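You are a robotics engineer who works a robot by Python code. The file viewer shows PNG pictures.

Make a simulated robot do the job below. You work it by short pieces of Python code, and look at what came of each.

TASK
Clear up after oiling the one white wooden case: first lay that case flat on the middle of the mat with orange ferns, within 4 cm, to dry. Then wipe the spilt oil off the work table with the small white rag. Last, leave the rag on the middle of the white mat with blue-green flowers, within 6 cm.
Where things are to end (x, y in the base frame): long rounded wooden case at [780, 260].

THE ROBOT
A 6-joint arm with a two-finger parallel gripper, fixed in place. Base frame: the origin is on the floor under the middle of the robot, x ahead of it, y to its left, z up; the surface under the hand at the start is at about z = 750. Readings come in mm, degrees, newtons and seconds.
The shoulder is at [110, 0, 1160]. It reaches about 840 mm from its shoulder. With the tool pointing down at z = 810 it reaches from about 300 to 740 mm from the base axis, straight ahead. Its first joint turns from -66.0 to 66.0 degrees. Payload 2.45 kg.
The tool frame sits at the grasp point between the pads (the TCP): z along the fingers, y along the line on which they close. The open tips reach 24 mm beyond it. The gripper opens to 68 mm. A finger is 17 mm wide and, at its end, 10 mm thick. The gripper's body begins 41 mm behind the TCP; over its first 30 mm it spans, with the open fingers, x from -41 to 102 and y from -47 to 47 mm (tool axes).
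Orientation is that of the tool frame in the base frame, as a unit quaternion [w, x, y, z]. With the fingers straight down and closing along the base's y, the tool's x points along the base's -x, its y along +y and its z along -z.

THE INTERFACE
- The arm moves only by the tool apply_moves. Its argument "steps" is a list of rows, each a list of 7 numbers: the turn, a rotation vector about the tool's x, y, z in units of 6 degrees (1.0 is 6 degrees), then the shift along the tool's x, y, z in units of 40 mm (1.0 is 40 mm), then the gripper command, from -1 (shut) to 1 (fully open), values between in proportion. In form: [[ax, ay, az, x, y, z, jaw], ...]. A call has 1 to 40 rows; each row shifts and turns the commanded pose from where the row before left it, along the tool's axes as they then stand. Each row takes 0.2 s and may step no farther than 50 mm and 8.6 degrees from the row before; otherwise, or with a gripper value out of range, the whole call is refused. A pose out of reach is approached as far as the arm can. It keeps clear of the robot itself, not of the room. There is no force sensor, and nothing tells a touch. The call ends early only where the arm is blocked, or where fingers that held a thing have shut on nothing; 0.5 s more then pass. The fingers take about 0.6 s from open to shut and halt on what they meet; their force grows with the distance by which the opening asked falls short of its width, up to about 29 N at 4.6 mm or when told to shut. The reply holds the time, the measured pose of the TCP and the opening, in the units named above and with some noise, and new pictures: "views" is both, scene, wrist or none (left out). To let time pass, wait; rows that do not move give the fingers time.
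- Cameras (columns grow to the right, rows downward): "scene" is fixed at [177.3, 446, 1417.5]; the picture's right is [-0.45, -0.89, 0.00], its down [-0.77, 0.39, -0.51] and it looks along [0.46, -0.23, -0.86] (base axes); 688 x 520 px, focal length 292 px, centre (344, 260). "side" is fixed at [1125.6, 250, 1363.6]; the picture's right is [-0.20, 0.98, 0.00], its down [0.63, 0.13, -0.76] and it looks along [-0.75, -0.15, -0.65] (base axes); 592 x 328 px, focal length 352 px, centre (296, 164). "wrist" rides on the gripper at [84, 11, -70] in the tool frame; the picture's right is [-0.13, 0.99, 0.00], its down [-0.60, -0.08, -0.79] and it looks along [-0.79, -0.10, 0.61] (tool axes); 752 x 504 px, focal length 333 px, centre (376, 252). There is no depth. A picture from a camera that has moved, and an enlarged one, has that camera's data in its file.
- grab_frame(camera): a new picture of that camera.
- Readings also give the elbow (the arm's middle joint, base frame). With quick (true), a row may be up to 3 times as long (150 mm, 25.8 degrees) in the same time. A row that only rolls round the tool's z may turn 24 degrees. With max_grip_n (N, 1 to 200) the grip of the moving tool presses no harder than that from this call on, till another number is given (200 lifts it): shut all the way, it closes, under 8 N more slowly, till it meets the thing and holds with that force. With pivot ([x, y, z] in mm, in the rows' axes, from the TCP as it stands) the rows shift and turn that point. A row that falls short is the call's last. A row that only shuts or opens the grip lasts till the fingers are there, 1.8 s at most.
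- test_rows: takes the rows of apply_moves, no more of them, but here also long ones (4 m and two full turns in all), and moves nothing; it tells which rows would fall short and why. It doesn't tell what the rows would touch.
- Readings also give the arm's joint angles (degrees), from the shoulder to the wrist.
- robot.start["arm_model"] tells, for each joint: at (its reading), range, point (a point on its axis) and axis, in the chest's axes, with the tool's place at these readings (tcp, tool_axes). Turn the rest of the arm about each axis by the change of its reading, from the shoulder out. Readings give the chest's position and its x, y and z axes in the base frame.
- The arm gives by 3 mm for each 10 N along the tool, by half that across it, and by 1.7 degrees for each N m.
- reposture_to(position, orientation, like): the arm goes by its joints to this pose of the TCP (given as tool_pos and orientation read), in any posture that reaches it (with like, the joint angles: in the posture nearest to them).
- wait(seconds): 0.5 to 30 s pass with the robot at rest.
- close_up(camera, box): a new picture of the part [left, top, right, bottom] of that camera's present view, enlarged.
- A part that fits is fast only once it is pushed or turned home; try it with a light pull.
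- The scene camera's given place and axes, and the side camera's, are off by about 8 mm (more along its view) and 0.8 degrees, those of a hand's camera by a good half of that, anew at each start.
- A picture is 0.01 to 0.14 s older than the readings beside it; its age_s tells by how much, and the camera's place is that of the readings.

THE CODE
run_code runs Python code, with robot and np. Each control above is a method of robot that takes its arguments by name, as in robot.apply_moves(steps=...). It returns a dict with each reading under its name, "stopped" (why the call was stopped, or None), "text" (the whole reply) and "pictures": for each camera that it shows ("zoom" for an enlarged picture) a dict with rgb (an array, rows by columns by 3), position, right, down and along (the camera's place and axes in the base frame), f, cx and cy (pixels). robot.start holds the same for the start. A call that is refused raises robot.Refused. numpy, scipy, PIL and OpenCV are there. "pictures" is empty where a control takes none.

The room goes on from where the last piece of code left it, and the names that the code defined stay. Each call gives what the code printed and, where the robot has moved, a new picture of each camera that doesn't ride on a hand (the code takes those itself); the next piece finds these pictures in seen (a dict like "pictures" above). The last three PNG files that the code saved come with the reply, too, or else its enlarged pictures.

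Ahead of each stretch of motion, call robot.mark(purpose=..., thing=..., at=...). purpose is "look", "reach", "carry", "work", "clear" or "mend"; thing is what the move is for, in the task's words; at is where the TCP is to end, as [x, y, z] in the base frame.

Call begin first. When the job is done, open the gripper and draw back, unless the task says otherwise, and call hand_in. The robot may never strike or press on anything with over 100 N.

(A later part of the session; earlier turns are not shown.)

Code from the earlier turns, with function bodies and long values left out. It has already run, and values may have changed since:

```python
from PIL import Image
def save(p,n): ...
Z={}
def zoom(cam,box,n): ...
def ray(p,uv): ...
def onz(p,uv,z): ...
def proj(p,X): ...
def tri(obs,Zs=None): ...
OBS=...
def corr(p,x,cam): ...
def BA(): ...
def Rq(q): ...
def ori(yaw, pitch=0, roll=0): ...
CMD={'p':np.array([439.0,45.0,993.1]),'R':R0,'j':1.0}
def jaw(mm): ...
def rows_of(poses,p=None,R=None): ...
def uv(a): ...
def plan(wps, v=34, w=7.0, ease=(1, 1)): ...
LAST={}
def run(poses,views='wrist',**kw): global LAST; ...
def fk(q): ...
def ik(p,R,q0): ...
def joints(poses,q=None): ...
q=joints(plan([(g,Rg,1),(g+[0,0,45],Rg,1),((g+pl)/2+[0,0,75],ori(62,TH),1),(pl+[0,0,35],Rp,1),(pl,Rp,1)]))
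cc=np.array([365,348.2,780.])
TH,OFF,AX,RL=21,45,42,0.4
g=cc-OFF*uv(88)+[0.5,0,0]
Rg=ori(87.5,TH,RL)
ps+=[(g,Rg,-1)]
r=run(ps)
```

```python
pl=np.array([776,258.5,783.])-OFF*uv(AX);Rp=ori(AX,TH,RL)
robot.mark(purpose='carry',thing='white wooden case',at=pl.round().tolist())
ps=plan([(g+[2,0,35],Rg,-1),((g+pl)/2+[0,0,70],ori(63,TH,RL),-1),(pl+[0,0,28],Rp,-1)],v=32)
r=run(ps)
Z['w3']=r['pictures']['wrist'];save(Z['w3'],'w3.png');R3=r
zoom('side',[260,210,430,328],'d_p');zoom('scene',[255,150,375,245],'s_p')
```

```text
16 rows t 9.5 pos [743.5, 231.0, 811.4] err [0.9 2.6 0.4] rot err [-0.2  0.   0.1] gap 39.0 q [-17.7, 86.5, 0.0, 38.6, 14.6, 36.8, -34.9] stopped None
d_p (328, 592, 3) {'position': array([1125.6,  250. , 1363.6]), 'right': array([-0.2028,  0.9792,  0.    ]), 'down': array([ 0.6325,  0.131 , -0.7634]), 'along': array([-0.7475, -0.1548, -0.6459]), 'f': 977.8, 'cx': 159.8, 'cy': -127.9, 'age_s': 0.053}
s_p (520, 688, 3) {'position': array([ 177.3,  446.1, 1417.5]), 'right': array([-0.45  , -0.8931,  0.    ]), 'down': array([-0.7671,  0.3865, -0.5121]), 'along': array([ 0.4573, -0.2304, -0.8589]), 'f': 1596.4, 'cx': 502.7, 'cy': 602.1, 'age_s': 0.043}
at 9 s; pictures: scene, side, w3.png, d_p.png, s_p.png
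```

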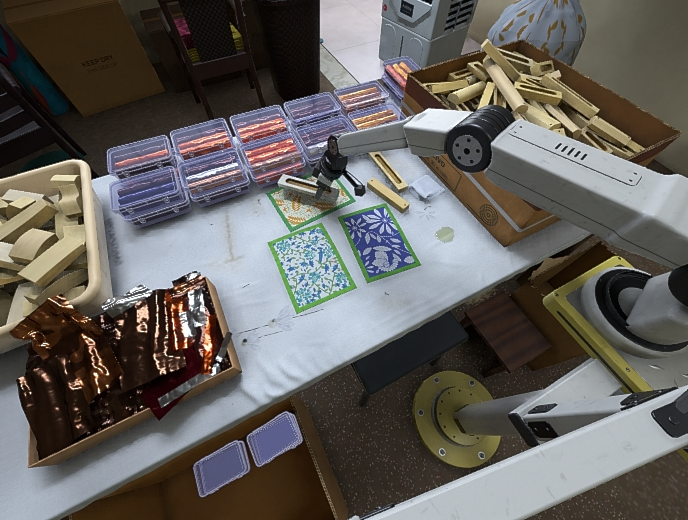

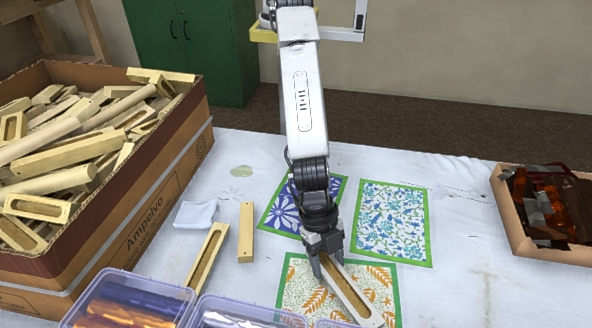

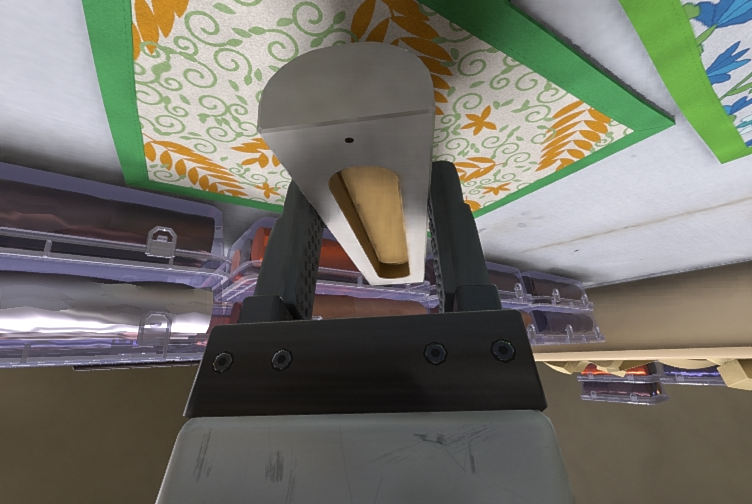

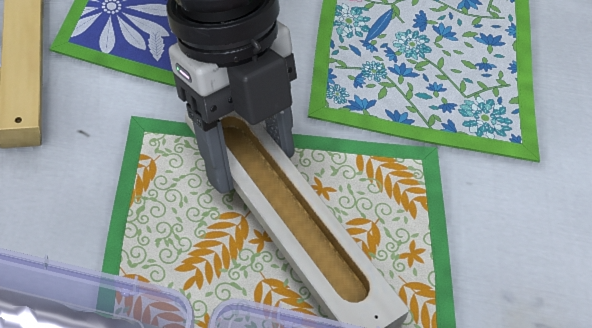

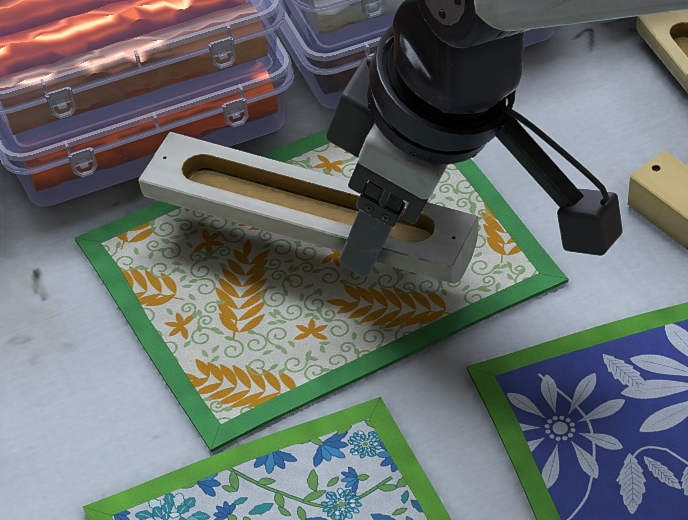

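```python
pl2=pl+[0,-1,-0.5]
robot.mark(purpose='carry',thing='white wooden case',at=pl2.round().tolist())
ps=plan([(pl2,Rp,-1)],v=13)
ps+=[(pl2,Rp,-1),(pl2,Rp,jaw(60))]
r=run(ps)
Z['w4']=r['pictures']['wrist'];save(Z['w4'],'w4.png')
zoom('scene',[385,155,470,219],'s_rag3');zoom('side',[150,185,250,241],'d_rag3')
```

```text
6 rows t 10.9 pos [743.9, 227.5, 783.7] err [1.3 0.1 1.2] rot err [-0.3 -0.1  0.1] gap 59.9 q [-17.5, 92.2, 0.0, 32.3, 14.6, 37.4, -34.9] stopped None
s_rag3 (520, 688, 3) {'position': array([ 177.2,  446.1, 1417.5]), 'right': array([-0.4499, -0.8931,  0.    ]), 'down': array([-0.7671,  0.3865, -0.5121]), 'along': array([ 0.4573, -0.2304, -0.8589]), 'f': 2360.6, 'cx': -331.9, 'cy': 850.9, 'age_s': 0.02}
d_rag3 (328, 592, 3) {'position': array([1125.6,  250. , 1363.6]), 'right': array([-0.2028,  0.9792,  0.    ]), 'down': array([ 0.6325,  0.131 , -0.7634]), 'along': array([-0.7475, -0.1548, -0.6459]), 'f': 2060.4, 'cx': 858.3, 'cy': -123.0, 'age_s': 0.096}
at 11 s; pictures: scene, side, w4.png, s_rag3.png, d_rag3.png
```

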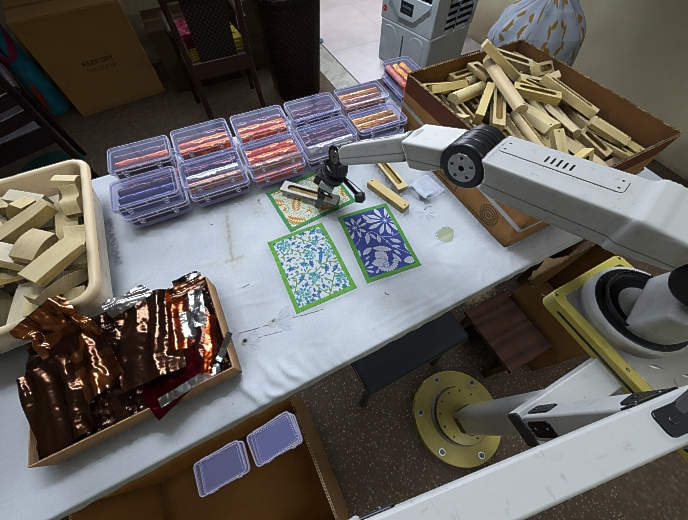

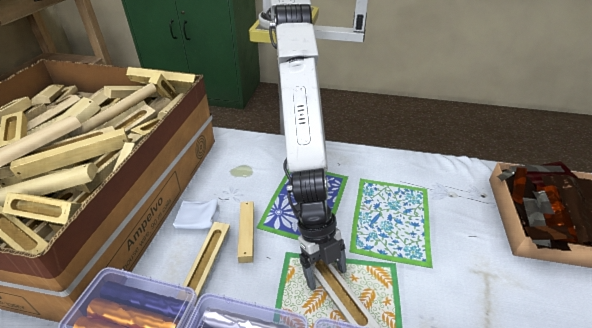

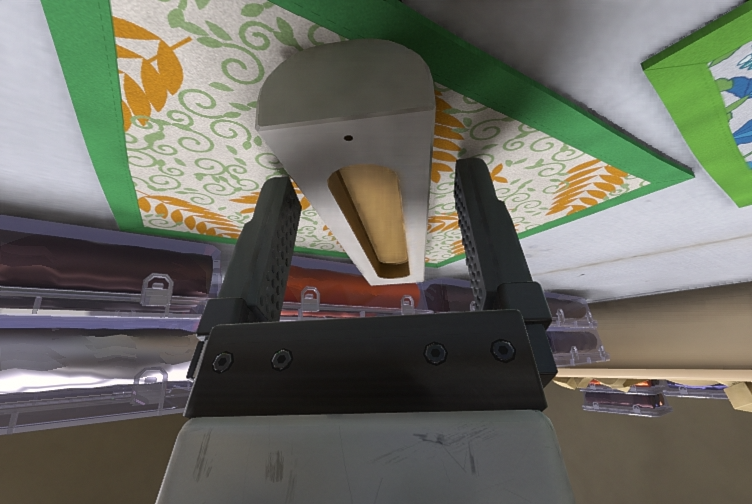

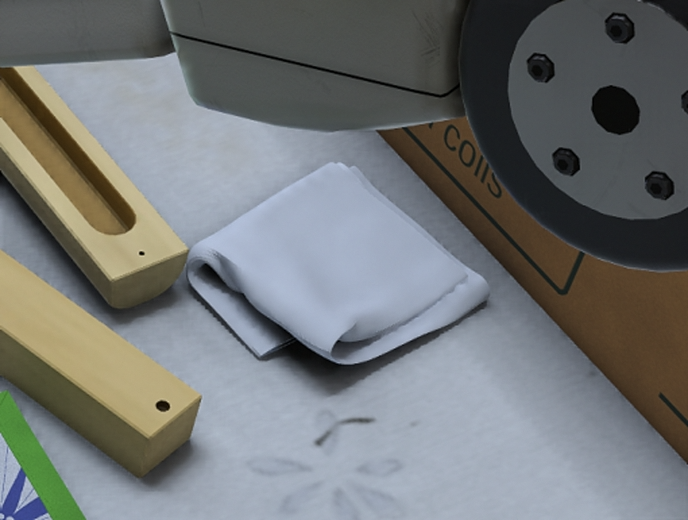

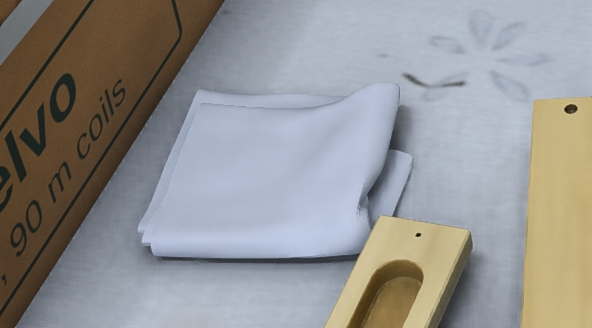

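```python
OBS['oD']+= [('w3',(675,123)),('w4',(695,176))]
OBS['oB']+= [('w3',(125,185)),('w4',(117,229))]
OBS['fA']+= [('w3',(721,163))]
OBS['fB']+= [('w4',(642,68))]
OBS['fC']+= [('w2',(127,141))]
XC,P,C=BA()
for nm,o in {'far-right corner':[('s_rag3',(335,164)),('d_rag3',(151,246))],
 'near-right top':[('s_rag3',(467,276)),('d_rag3',(201,104))],
 'near-right 2nd':[('s_rag3',(488,295)),('d_rag3',(197,90))],
 'near-left top':[('s_rag3',(333,348)),('d_rag3',(393,84)),('w_rag',(255,160))],
 'far-left':[('s_rag3',(191,252)),('w_rag',(352,308))],
 }.items():
    X,rr=tri(o,C);print(nm,X.round(1),rr)
for n,pts in [('s_rag3',[(379,131),(688,465)]),('d_rag3',[(16,328),(223,0)]),('s_carton',[(279,488),(50,250)]),('w0',[(131,0),(243,200)])]:
    for u in pts:print('carton foot',n,onz(C[n],u,751).round(1))
Z['s0']=robot.start['pictures']['scene'];Z['d0']=robot.start['pictures']['side']
C={n:corr(p,XC,n[0]) for n,p in Z.items()}
print('carton top',tri([('s_carton',(379,368)),('d0',(202,76))],C))
for u in [(62,100),(272,283)]:print(onz(C['s_carton'],u,tri([('s_carton',(379,368)),('d0',(202,76))],C)[0][2]))
OIL=np.array([onz(C['w_oil'],u,751) for u in [(300,87),(240,103),(210,165),(178,245),(205,310),(295,353),(410,320),(456,255),(445,185),(375,110)]])
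print(OIL.round(1),OIL.mean(0))
for u in [(368,316),(470,307)]:print('case3 end',onz(C['w_rag'],u,772).round(1))
for u in [(449,160),(541,128)]:print('case2 end',onz(C['w_rag'],u,775).round(1))
```

```text
cost 21.759430099806494 169
[[ -1.69   1.5  -22.88  -0.19   0.2    0.19]
 [ -3.11   4.65  -2.48   0.37   0.17  -0.08]
 [  1.34   1.7   -2.53   0.13   0.09  -0.26]] dz -0.26
bA [669.3 218.3 752. ] [0.3, 0.2, 0.2]
bB [649.   62.  752.2] [1.3, 0.7, 0.8]
bC [418.6  88.9 751.7] [0.0, 0.0]
bD [437.1 245.6 752.4] [0.1, 0.1]
fA [676.3 435.1 752.3] [0.7, 0.6, 0.5, 1.0, 0.4]
fB [671.7 268.6 750.8] [0.0, 0.4, 0.1, 0.5]
fC [437.4 275.9 750. ] [0.8, 0.4, 1.0, 0.3]
fD [442.6 442.4 752. ] [0.1, 0.1, 0.1]
oC [699.5 139.7 751.6] [0.1, 0.1]
oD [680.2 363.2 751.9] [0.6, 1.8, 1.3, 0.3, 0.8]
oA [855.1 376.6 751.7] [0.2, 0.2]
oB [875.4 152.7 751.3] [0.8, 1.4, 0.9, 1.4]
hL [368.6 435.3 770.9] [0.2, 0.2, 0.2]
hR [362.1 264.  771.4] [0.1, 0.5, 0.5]
k1 [602.9  26.  773.7] [0.3, 0.0, 0.3]
k2 [733.6  64.  774.1] [0.4, 0.1, 0.4]
k3 [673.  -10.8 770.7] [0.1, 0.2, 0.1]
rc [620.9 -34.7 750.7] [0.1, 0.5, 0.5]
mk [577.  -56.5 749.7] [0.5, 0.1, 0.4]
mk2 [577.  -30.7 749.9] [0.2, 0.1, 0.2]
far-right corner [ 688.2 -114.2  757.8] [1.4, 1.4]
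near-right top [ 615.6 -127.5  756.4] [0.0, 0.0]
near-right 2nd [ 606.3 -133.3  752.9] [1.3, 1.3]
near-left top [599.8 -49.  768.2] [0.9, 0.7, 1.5]
far-left [671.5 -34.6 761.5] [0.1, 0.1]
carton foot s_rag3 [ 701.5 -149.   751. ]
carton foot s_rag3 [ 503.7 -147.5  751. ]
carton foot d_rag3 [ 729.7 -147.3  751. ]
carton foot d_rag3 [ 551.6 -148.9  751. ]
carton foot s_carton [ 360.1 -153.4  751. ]
carton foot s_carton [ 877.8 -146.7  751. ]
carton foot w0 [ 417.1 -146.3  751. ]
carton foot w0 [ 631.6 -152.9  751. ]
carton top (array([ 363.87893071, -154.04762778,  959.33016782]), [1.4, 1.4])
[ 920.4271409  -150.85076169  959.33016782]
[ 506.63895995 -148.681172    959.33016782]
[[446.3 -25.7 751. ]
 [447.5 -38.3 751. ]
 [457.3 -48.3 751. ]
 [471.  -60.7 751. ]
 [484.6 -60.1 751. ]
 [496.1 -43.5 751. ]
 [492.2 -15.9 751. ]
 [480.3  -2.7 751. ]
 [466.8  -1.7 751. ]
 [451.9 -12.2 751. ]] [469.3879945  -30.91136773 751.        ]
case3 end [665.2 -27.  772. ]
case3 end [665.    7.4 772. ]
case2 end [599.8  10.6 775. ]
case2 end [591.5  38.2 775. ]
at 11 s; pictures: none, as the robot has not moved
```

```python
Rr=ori(9,0);gr=np.array([642,-80,775.5])
up=CMD['p']+np.array([-10,-9,50])
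ps=plan([(up,Rp,jaw(60)),([690,90,865],ori(26,10),jaw(56)),(gr+[0,0,55],Rr,jaw(50))],v=32)
joints(ps);print(robot.test_rows(steps=rows_of(ps))['text'])
```

```text
[741. 227. 795.] [-17.  89.  37.  15.  36. -36.] 0.0
[737. 223. 819.] [-17.  83.  44.  16.  34. -37.] 0.0
[727. 208. 841.] [-17.  77.  53.  14.  34. -34.] 0.0
[717. 181. 852.] [-15.  72.  59.  12.  34. -30.] 0.0
[708. 152. 859.] [-13.  69.  64.  10.  34. -27.] 0.0
[700. 123. 863.] [-10.  67.  68.   8.  34. -25.] 0.0
[691.  93. 865.] [ -8.  65.  71.   6.  34. -23.] 0.0
[682.  64. 864.] [ -6.  64.  73.   5.  35. -22.] 0.0
[673.  34. 862.] [ -3.  63.  75.   4.  35. -21.] 0.0
[665.   5. 857.] [  0.  63.  76.   3.  36. -20.] 0.0
[657. -24. 851.] [  3.  64.  76.   2.  37. -19.] 0.0
[649. -52. 842.] [  6.  65.  76.   1.  37. -18.] 0.0
[644. -71. 834.] [  8.  66.  75.   0.  38. -18.] 0.0
[642. -80. 830.] [  9.  67.  75.   0.  38. -18.] 0.0
every row is in reach
at 11 s; pictures: scene, side
```

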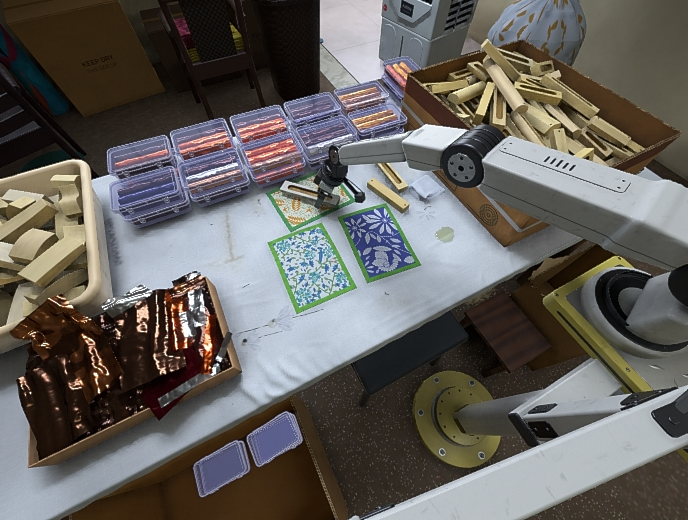

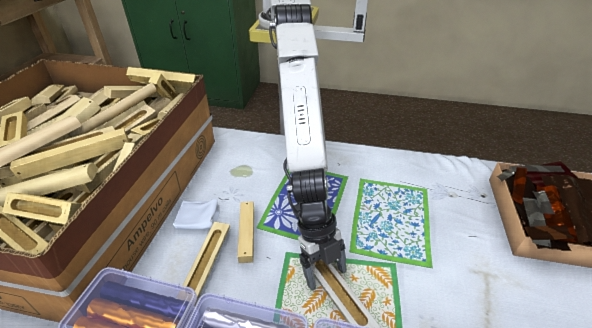

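```python
robot.mark(purpose='clear',thing='white wooden case',at=up.round().tolist())
r=run(plan([(up,Rp,jaw(60))],v=30,ease=(1,0)),views='none')
robot.mark(purpose='reach',thing='small white rag',at=gr.round().tolist())
r=run(plan([([690,85,858],ori(26,10),jaw(56)),(gr+[0,2,50],Rr,jaw(50))],v=32))
Z['w5']=r['pictures']['wrist'];save(Z['w5'],'w5.png')
zoom('side',[110,90,290,245],'d_r5');zoom('scene',[255,150,375,245],'s_p2')
```

```text
3 rows t 12.0 pos [732.2, 218.5, 832.3] err [-0.4  0.1 -0.2] rot err [-0.3 -0.1  0.1] gap 59.9 q [-16.9, 79.5, 0.0, 49.3, 16.5, 33.4, -37.7] stopped None
12 rows t 14.8 pos [641.5, -77.9, 826.2] err [-0.5  0.1  0.7] rot err [ 0.1 -0.1  0.3] gap 49.9 q [8.3, 67.2, 0.0, 74.9, 0.2, 37.8, -17.8] stopped None
d_r5 (328, 592, 3) {'position': array([1125.6,  250. , 1363.6]), 'right': array([-0.2028,  0.9792,  0.    ]), 'down': array([ 0.6325,  0.131 , -0.7634]), 'along': array([-0.7475, -0.1548, -0.6459]), 'f': 744.4, 'cx': 499.1, 'cy': 156.6, 'age_s': 0.043}
s_p2 (520, 688, 3) {'position': array([ 177.3,  446.1, 1417.5]), 'right': array([-0.45  , -0.8931,  0.    ]), 'down': array([-0.7671,  0.3865, -0.5121]), 'along': array([ 0.4573, -0.2304, -0.8589]), 'f': 1596.4, 'cx': 502.7, 'cy': 602.1, 'age_s': 0.034}
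at 15 s; pictures: scene, side, w5.png, d_r5.png, s_p2.png
```

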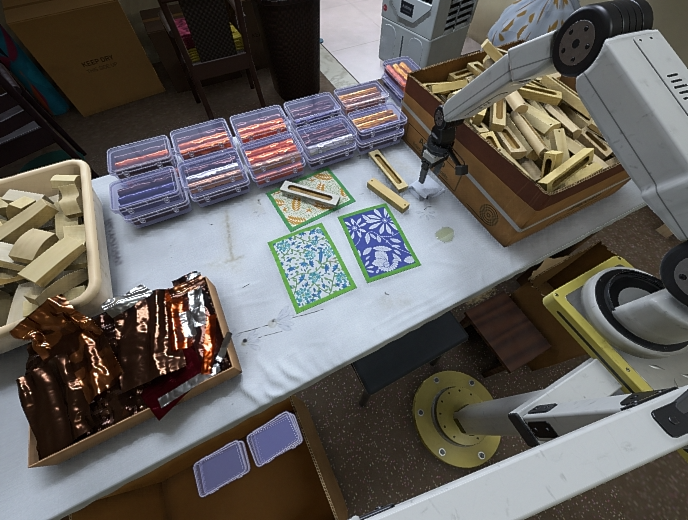

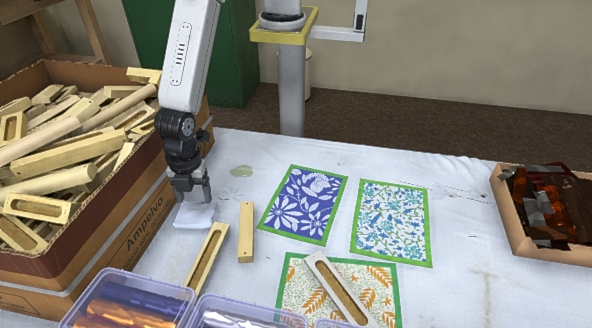

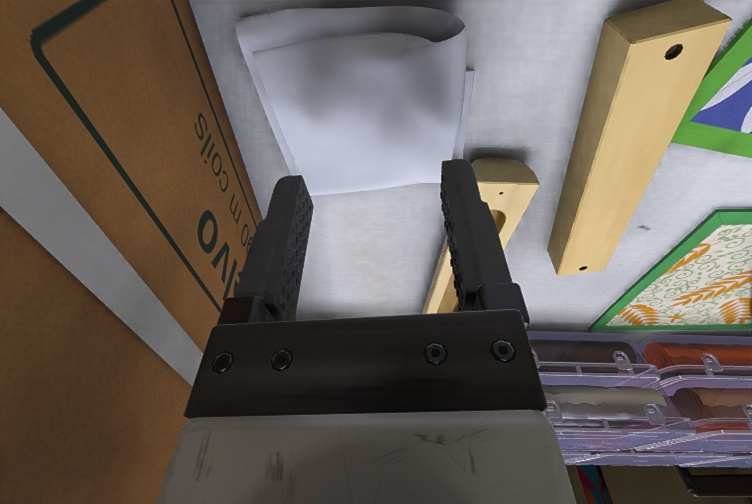

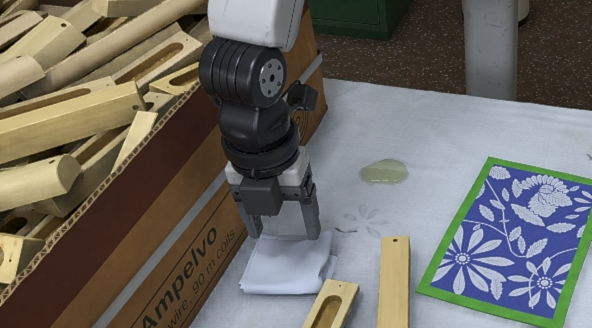

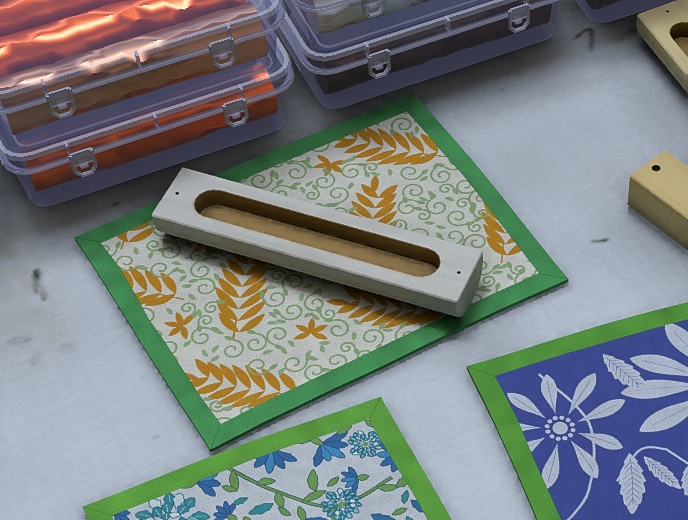

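```python
import cv2
OBS['k1'].append(('w5',(674,51)));OBS['k2'].append(('w5',(583,268.5)));OBS['k3'].append(('w5',(501,193)));OBS['rc'].append(('w5',(474,70)))
XC,P,C=BA()
a,b=onz(C['s_p2'],(177,194),773.5),onz(C['s_p2'],(459,272),773.5);print('case',a,b,(a+b)/2)
for u,z in [((238,18),753),((253,53),756),((300,195),757),((466,27),768),((460,170),760)]:print(onz(C['w5'],u,z).round(1))
im=np.ascontiguousarray(Z['w5']['rgb']).astype(np.uint8).copy()
gr=np.array([644,-80,775.5])
for s in(-1,1):
    pts=np.array([proj(C['w5'],gr+Rr.apply([x,s*y,20])) for x,y in[(-8.5,25),(8.5,25),(8.5,35),(-8.5,35)]])
    cv2.polylines(im,[pts.round().astype(np.int32)],True,(255,0,0),1)
Image.fromarray(im).save('ov.png')
```

```text
cost 23.390852953546073 177
[[-1.650e+00  1.220e+00 -2.256e+01 -2.000e-01  2.400e-01  2.400e-01]
 [-3.590e+00  4.090e+00 -1.940e+00  3.400e-01  1.800e-01 -4.000e-02]
 [ 1.610e+00  1.770e+00 -2.860e+00  1.600e-01 -2.000e-02 -2.400e-01]] dz -0.21
bA [669.1 217.7 752.1] [0.3, 0.2, 0.2]
bB [648.6  61.5 752.2] [1.3, 0.7, 0.8]
bC [418.3  88.5 751.7] [0.0, 0.0]
bD [437.1 245.2 752.5] [0.1, 0.1]
fA [676.3 434.4 752.4] [0.8, 0.5, 0.5, 1.2, 0.6]
fB [671.4 268.1 751.2] [0.0, 0.3, 0.1, 0.4]
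fC [437.4 275.5 750. ] [0.8, 0.4, 1.0, 0.3]
fD [442.8 441.9 752. ] [0.1, 0.2, 0.2]
oC [699.2 139.1 751.7] [0.1, 0.1]
oD [680.1 362.6 752.2] [0.6, 1.7, 1.5, 0.4, 0.8]
oA [855.  375.7 751.6] [0.1, 0.1]
oB [874.9 152.2 751.4] [0.8, 1.3, 1.0, 1.2]
hL [368.7 434.9 770.9] [0.2, 0.2, 0.2]
hR [362.  263.7 771.5] [0.2, 0.5, 0.6]
k1 [602.2  25.6 773.9] [0.4, 0.1, 0.1, 0.4]
k2 [733.2  63.4 774.2] [0.4, 0.3, 0.3, 0.2]
k3 [672.5 -11.3 770.7] [0.1, 0.2, 0.1, 0.1]
rc [620.8 -35.5 750.3] [0.1, 0.4, 0.6, 0.3]
mk [576.6 -56.9 749.7] [0.4, 0.1, 0.4]
mk2 [576.6 -31.1 749.9] [0.2, 0.1, 0.2]
case [839.29498661 316.33411767 773.5       ] [713.98894505 199.55368332 773.5       ] [776.64196583 257.94390049 773.5       ]
[ 604.2 -131.5  753. ]
[ 615.2 -127.9  756. ]
[ 690.6 -119.9  757. ]
[599.2 -47.6 768. ]
[666.9 -32.5 760. ]
at 15 s; pictures: ov.png
```

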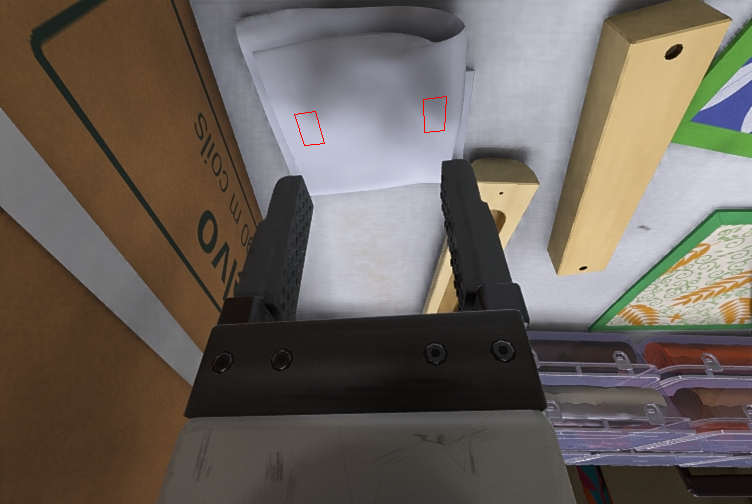

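```python
gr=np.array([646,-80,774.5])
robot.mark(purpose='reach',thing='small white rag',at=gr.round().tolist())
r=run(plan([(gr,Rr,jaw(46))],v=18))
Z['w6']=r['pictures']['wrist'];save(Z['w6'],'w6.png')
zoom('side',[150,180,250,236],'d_r6');zoom('scene',[385,150,470,214],'s_r6')
print([robot.grab_frame(camera='side').get('tool_pos') for i in range(4)])
```

```text
5 rows t 16.3 pos [646.3, -79.1, 779.8] err [0.3 0.9 5.3] rot err [ 0.2 -0.1 -0.3] gap 44.3 q [8.5, 75.1, 0.0, 68.1, 0.4, 36.8, -17.5] stopped None
d_r6 (328, 592, 3) {'position': array([1125.6,  250. , 1363.6]), 'right': array([-0.2028,  0.9792,  0.    ]), 'down': array([ 0.6325,  0.131 , -0.7634]), 'along': array([-0.7475, -0.1548, -0.6459]), 'f': 2060.4, 'cx': 858.3, 'cy': -93.7, 'age_s': 0.074}
s_r6 (520, 688, 3) {'position': array([ 177. ,  446.1, 1417.5]), 'right': array([-4.499e-01, -8.931e-01, -1.000e-04]), 'down': array([-0.767 ,  0.3864, -0.5123]), 'along': array([ 0.4575, -0.2304, -0.8588]), 'f': 2360.6, 'cx': -331.9, 'cy': 891.3, 'age_s': 0.016}
[None, None, None, None]
at 17 s; pictures: scene, side, w6.png, d_r6.png, s_r6.png
```

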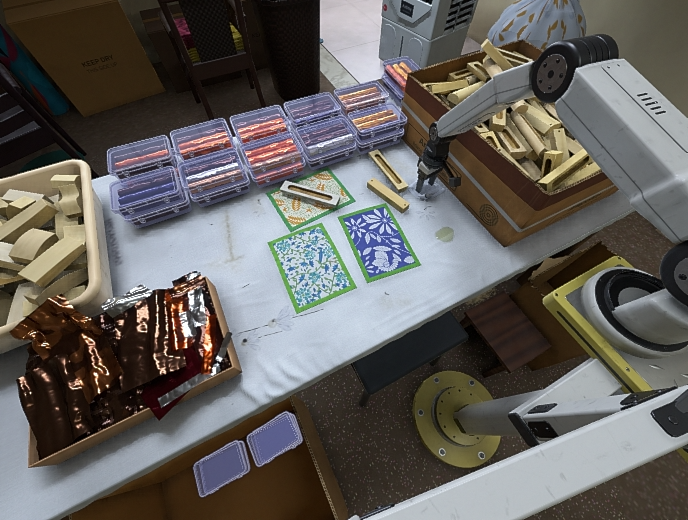

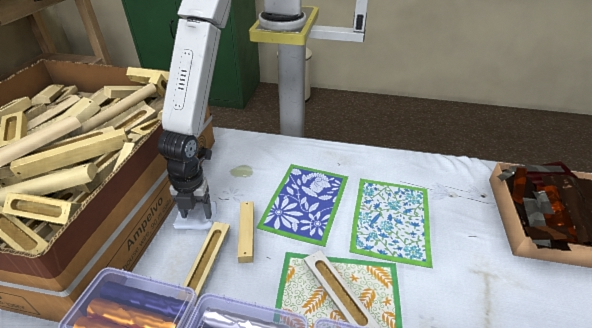

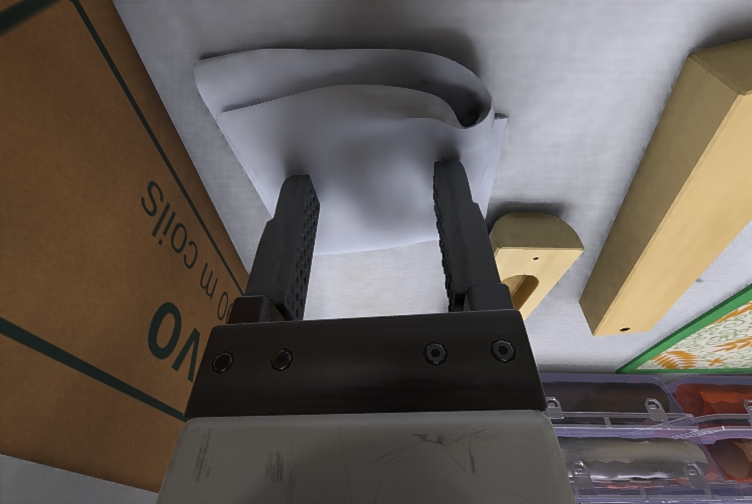

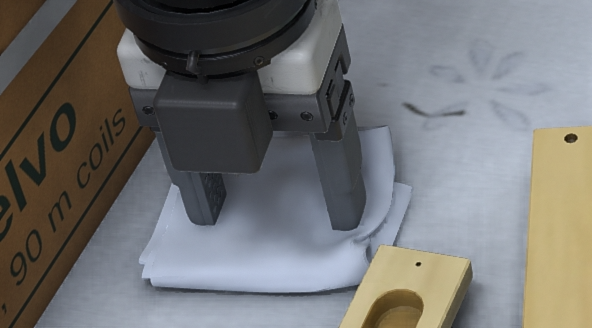

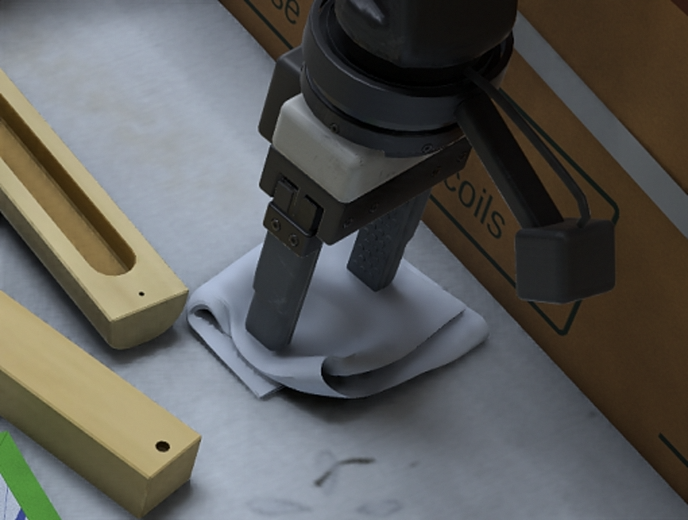

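```python
robot.mark(purpose='reach',thing='small white rag',at=gr.round().tolist())
r=run([(gr,Rr,-1)])
Z['w7']=r['pictures']['wrist'];save(Z['w7'],'w7.png')
zoom('side',[150,180,250,236],'d_r7');zoom('scene',[385,150,470,214],'s_r7')
```

```text
1 rows t 19.1 pos [646.9, -78.7, 780.4] err [0.9 1.3 5.9] rot err [-0.2 -0.2  0.2] gap 3.5 q [8.4, 75.0, 0.0, 68.2, -0.2, 36.6, -17.4] stopped None
d_r7 (328, 592, 3) {'position': array([1125.6,  250. , 1363.6]), 'right': array([-0.2028,  0.9792,  0.    ]), 'down': array([ 0.6325,  0.131 , -0.7634]), 'along': array([-0.7475, -0.1548, -0.6459]), 'f': 2060.4, 'cx': 858.3, 'cy': -93.7, 'age_s': 0.066}
s_r7 (520, 688, 3) {'position': array([ 177.1,  446.1, 1417.5]), 'right': array([-0.4499, -0.8931,  0.    ]), 'down': array([-0.767 ,  0.3864, -0.5122]), 'along': array([ 0.4575, -0.2304, -0.8589]), 'f': 2360.6, 'cx': -331.9, 'cy': 891.3, 'age_s': 0.023}
at 19 s; pictures: scene, side, w7.png, d_r7.png, s_r7.png
```

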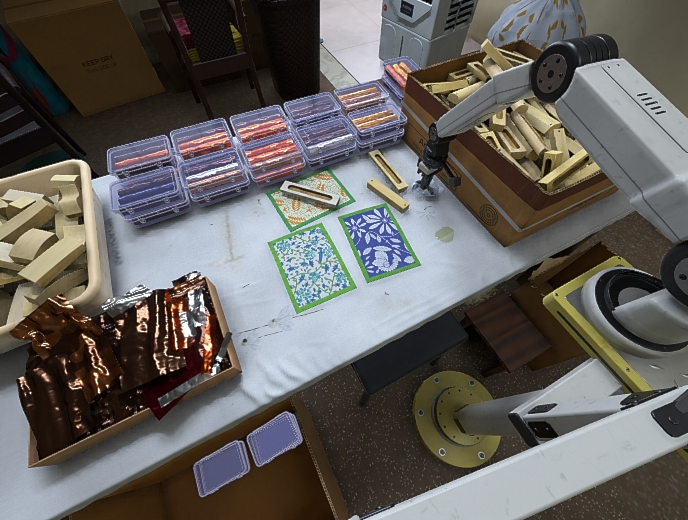

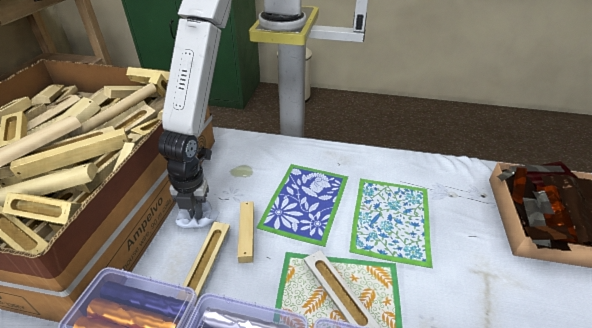

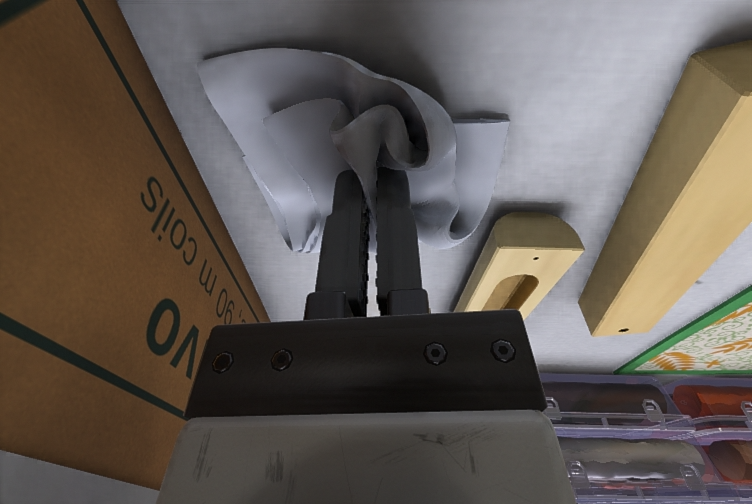

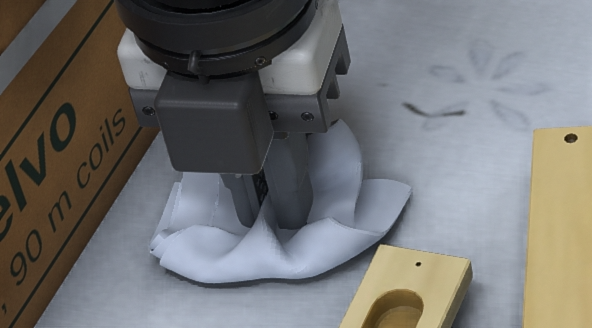

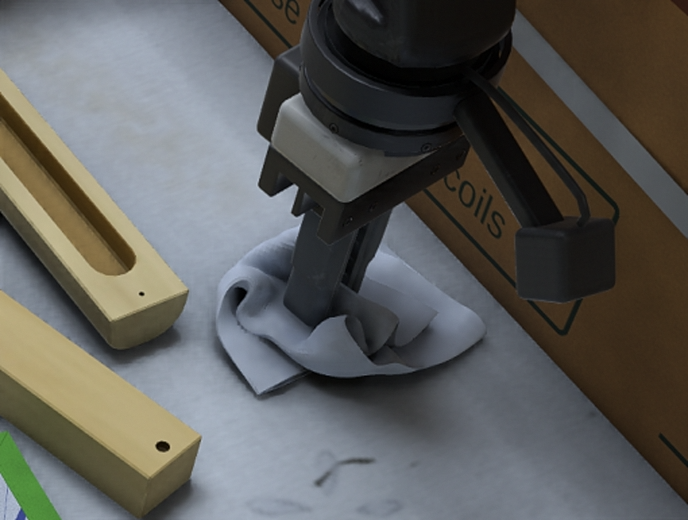

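```python
Rw=ori(0,0)
w0=np.array([522,-48,776.5])
robot.mark(purpose='carry',thing='small white rag',at=w0.round().tolist())
r=run(plan([(gr+[-5,0,22],Rr,-1),([580,-68,803],ori(5,0),-1),([533,-50,793],Rw,-1),(w0,Rw,-1)],v=20))
Z['w8']=r['pictures']['wrist'];save(Z['w8'],'w8.png')
zoom('side',[150,145,310,235],'d_r8');zoom('scene',[380,165,500,255],'s_r8')
```

```text
10 rows t 21.6 pos [521.9, -46.9, 778.2] err [-0.1  1.1  1.7] rot err [-0.1 -0.3  0. ] gap 3.5 q [6.6, 63.0, 0.0, 101.7, -0.1, 15.0, -6.4] stopped None
d_r8 (328, 592, 3) {'position': array([1125.6,  250. , 1363.6]), 'right': array([-0.2028,  0.9792,  0.    ]), 'down': array([ 0.6325,  0.131 , -0.7634]), 'along': array([-0.7475, -0.1548, -0.6459]), 'f': 1282.0, 'cx': 536.5, 'cy': 69.2, 'age_s': 0.094}
s_r8 (520, 688, 3) {'position': array([ 177.2,  446. , 1417.5]), 'right': array([-0.4499, -0.8931,  0.    ]), 'down': array([-0.767 ,  0.3865, -0.5121]), 'along': array([ 0.4574, -0.2304, -0.8589]), 'f': 1672.1, 'cx': -206.4, 'cy': 546.7, 'age_s': 0.018}
at 22 s; pictures: scene, side, w8.png, d_r8.png, s_r8.png
```

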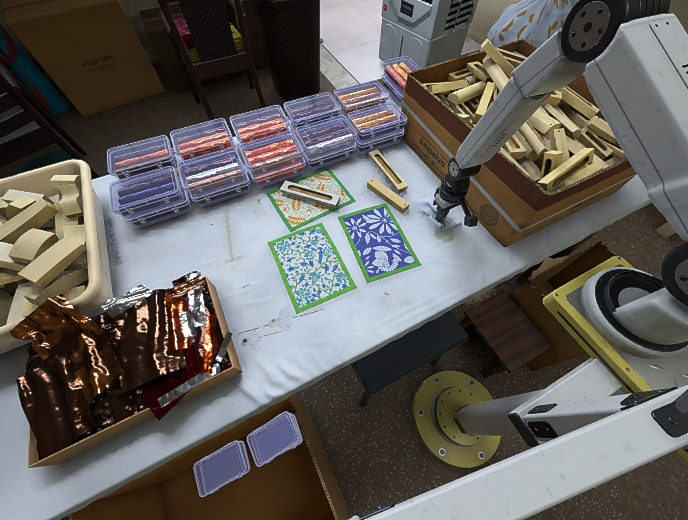

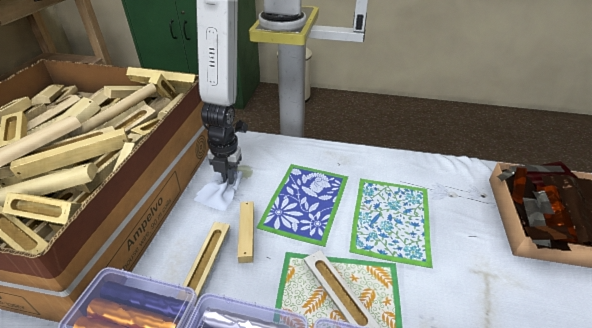

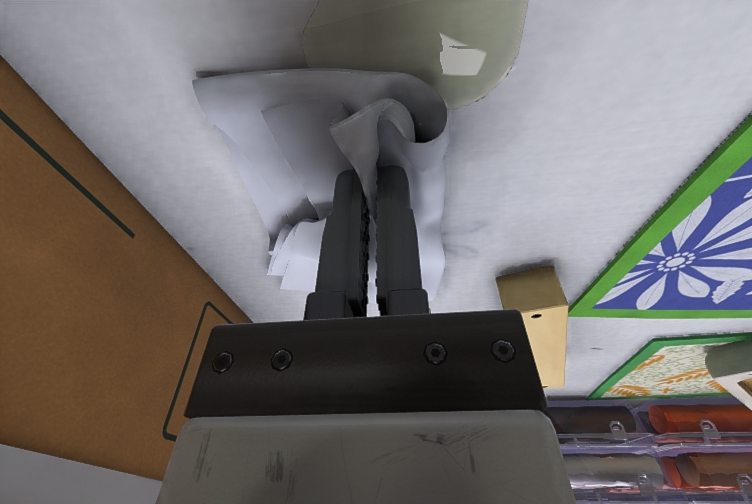

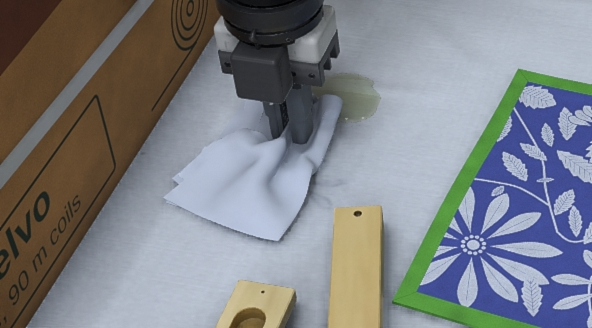

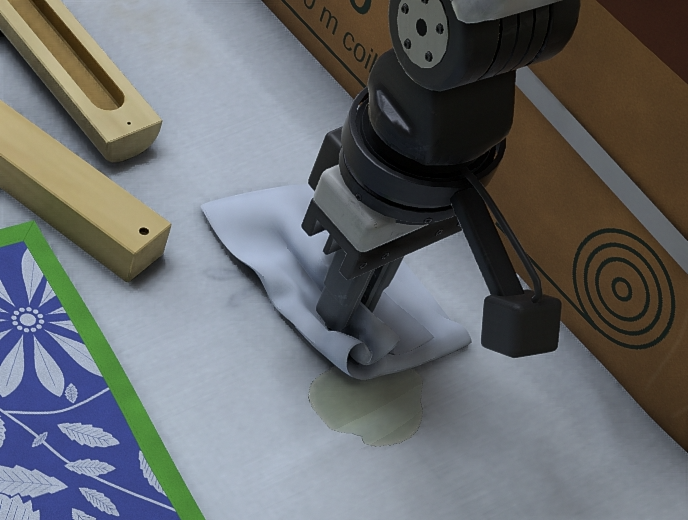

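```python
zw=775.0
wp=[([505,-48,zw],Rw,-1),([438,-48,zw],Rw,-1),([431,-39,zw],Rw,-1),([438,-30,zw],Rw,-1),([502,-30,zw],Rw,-1),([509,-20,zw],Rw,-1),([502,-10,zw],Rw,-1),([432,-10,zw],Rw,-1)]
ps=plan(wp,v=14)
joints(ps);print(robot.test_rows(steps=rows_of(ps))['text'])
```

```text
[516. -48. 776.] [  7.  63. 102.  -0.  15.  -7.] 0.0
[505. -48. 775.] [  7.  63. 105.  -0.  13.  -7.] 0.0
[491. -48. 775.] [  7.  62. 107.  -0.  11.  -7.] 0.0
[477. -48. 775.] [  7.  61. 110.  -0.   8.  -7.] 0.0
[463. -48. 775.] [  8.  61. 113.  -0.   6.  -8.] 0.0
[450. -48. 775.] [  8.  60. 116.  -0.   4.  -8.] 0.0
[436. -47. 775.] [  8.  60. 118.  -0.   2.  -8.] 0.0
[432. -35. 775.] [  6.  60. 119.  -0.   1.  -6.] 0.0
[444. -30. 775.] [  5.  60. 117.  -0.   3.  -5.] 0.0
[458. -30. 775.] [  5.  60. 114.  -0.   5.  -5.] 0.0
[472. -30. 775.] [  5.  61. 112.  -0.   7.  -5.] 0.0
[486. -30. 775.] [  5.  62. 109.  -0.  10.  -5.] 0.0
[500. -30. 775.] [  4.  62. 106.  -0.  12.  -4.] 0.0
[509. -21. 775.] [  3.  63. 104.  -0.  13.  -3.] 0.0
[502. -10. 775.] [  1.  62. 106.  -0.  12.  -1.] 0.0
[488. -10. 775.] [  2.  62. 109.  -0.  10.  -1.] 0.0
[474. -10. 775.] [  2.  61. 112.  -0.   7.  -2.] 0.0
[460. -10. 775.] [  2.  60. 114.  -0.   5.  -2.] 0.0
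[446. -10. 775.] [  2.  60. 117.  -0.   3.  -2.] 0.0
[437. -10. 775.] [  2.  60. 119.  -0.   2.  -2.] 0.0
[432. -10. 775.] [  2.  60. 119.  -0.   1.  -2.] 0.0
every row is in reach
at 22 s; pictures: scene, side
```

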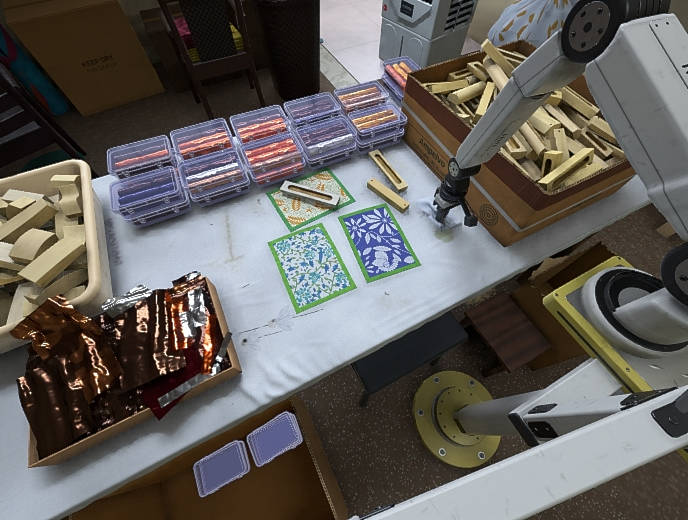

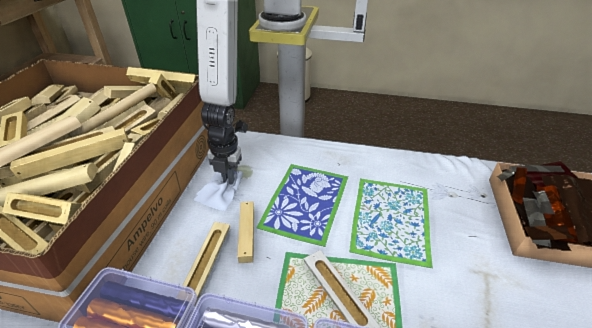

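```python
robot.mark(purpose='work',thing='spilt oil',at=[432,-48,775])
r=run(plan([([505,-48,zw],Rw,-1),([432,-48,zw],Rw,-1)],v=14))
Z['w9']=r['pictures']['wrist'];save(Z['w9'],'w9.png')
zoom('side',[160,130,320,220],'d_r9');zoom('scene',[390,185,510,275],'s_r9')
```

```text
9 rows t 23.6 pos [433.9, -47.7, 777.9] err [1.9 0.3 2.9] rot err [ 0.  -0.6  0. ] gap 3.5 q [8.3, 59.3, 0.0, 119.0, -0.1, 1.1, -8.2] stopped None
d_r9 (328, 592, 3) {'position': array([1125.6,  250. , 1363.6]), 'right': array([-0.2028,  0.9792,  0.    ]), 'down': array([ 0.6325,  0.131 , -0.7634]), 'along': array([-0.7475, -0.1548, -0.6459]), 'f': 1282.0, 'cx': 500.1, 'cy': 123.9, 'age_s': 0.082}
s_r9 (520, 688, 3) {'position': array([ 177.2,  446.1, 1417.5]), 'right': array([-0.4499, -0.8931,  0.    ]), 'down': array([-0.7671,  0.3865, -0.5121]), 'along': array([ 0.4574, -0.2304, -0.8589]), 'f': 1672.1, 'cx': -263.7, 'cy': 432.0, 'age_s': 0.032}
at 24 s; pictures: scene, side, w9.png, d_r9.png, s_r9.png
```

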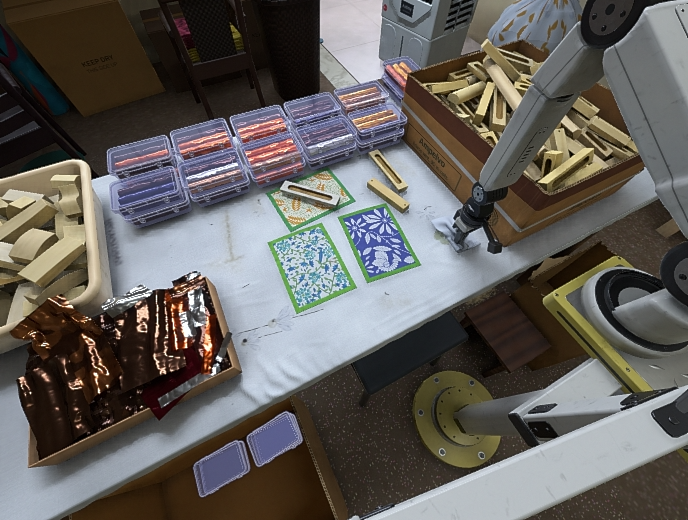

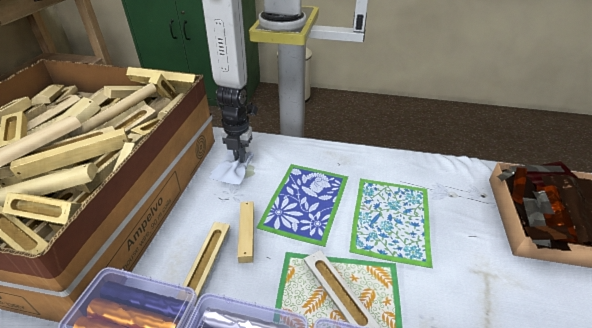

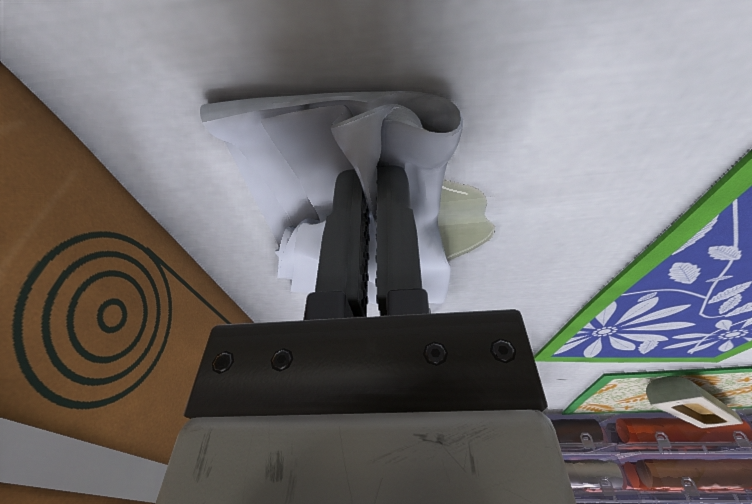

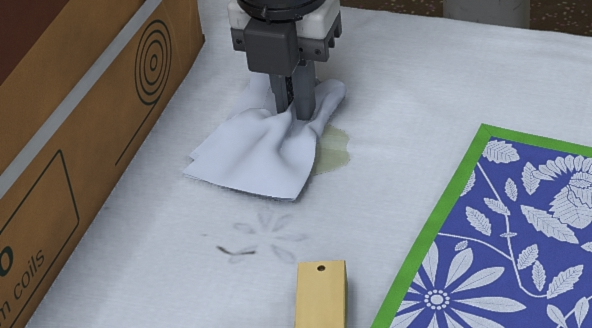

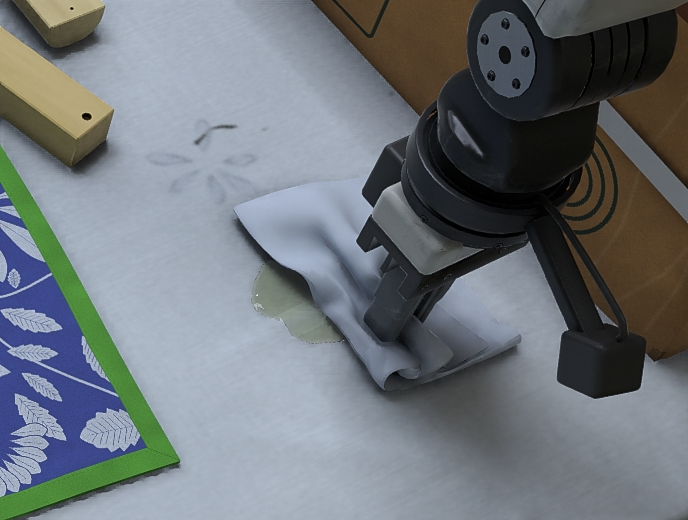

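```python
C={n:corr(p,XC,n[0]) for n,p in Z.items()}
print([onz(C['s_r9'],u,750).round() for u in [(264,265),(251,297),(262,315),(298,340),(340,342)]], onz(C['s_r9'],(235,209),752))
robot.mark(purpose='work',thing='spilt oil',at=[428,-9,775])
r=run(plan([([428,-38,zw],Rw,-1),([437,-29,zw],Rw,-1),([496,-29,zw],Rw,-1),([503,-20,zw],Rw,-1),([494,-9,zw],Rw,-1),([428,-9,zw],Rw,-1)],v=13))
Z['w10']=r['pictures']['wrist'];save(Z['w10'],'w10.png')
zoom('side',[160,130,320,220],'d_r10');zoom('scene',[390,185,510,275],'s_r10')
```

```text
[array([494., -15., 750.]), array([481.,   2., 750.]), array([469.,   4., 750.]), array([449.,  -3., 750.]), array([438., -21., 750.])] [528.86482312 -22.09324032 752.        ]
16 rows t 27.9 pos [430.7, -7.8, 777.1] err [2.7 1.2 2.1] rot err [ 0.1 -0.6  0. ] gap 3.5 q [1.5, 59.2, 0.0, 120.3, -0.6, -0.1, -0.8] stopped None
d_r10 (328, 592, 3) {'position': array([1125.6,  250. , 1363.6]), 'right': array([-0.2028,  0.9792,  0.    ]), 'down': array([ 0.6325,  0.131 , -0.7634]), 'along': array([-0.7475, -0.1548, -0.6459]), 'f': 1282.0, 'cx': 500.1, 'cy': 123.9, 'age_s': 0.046}
s_r10 (520, 688, 3) {'position': array([ 177.2,  446.1, 1417.5]), 'right': array([-0.4499, -0.8931,  0.    ]), 'down': array([-0.7671,  0.3865, -0.5121]), 'along': array([ 0.4574, -0.2304, -0.8589]), 'f': 1672.1, 'cx': -263.7, 'cy': 432.0, 'age_s': 0.037}
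at 28 s; pictures: scene, side, w10.png, d_r10.png, s_r10.png
```

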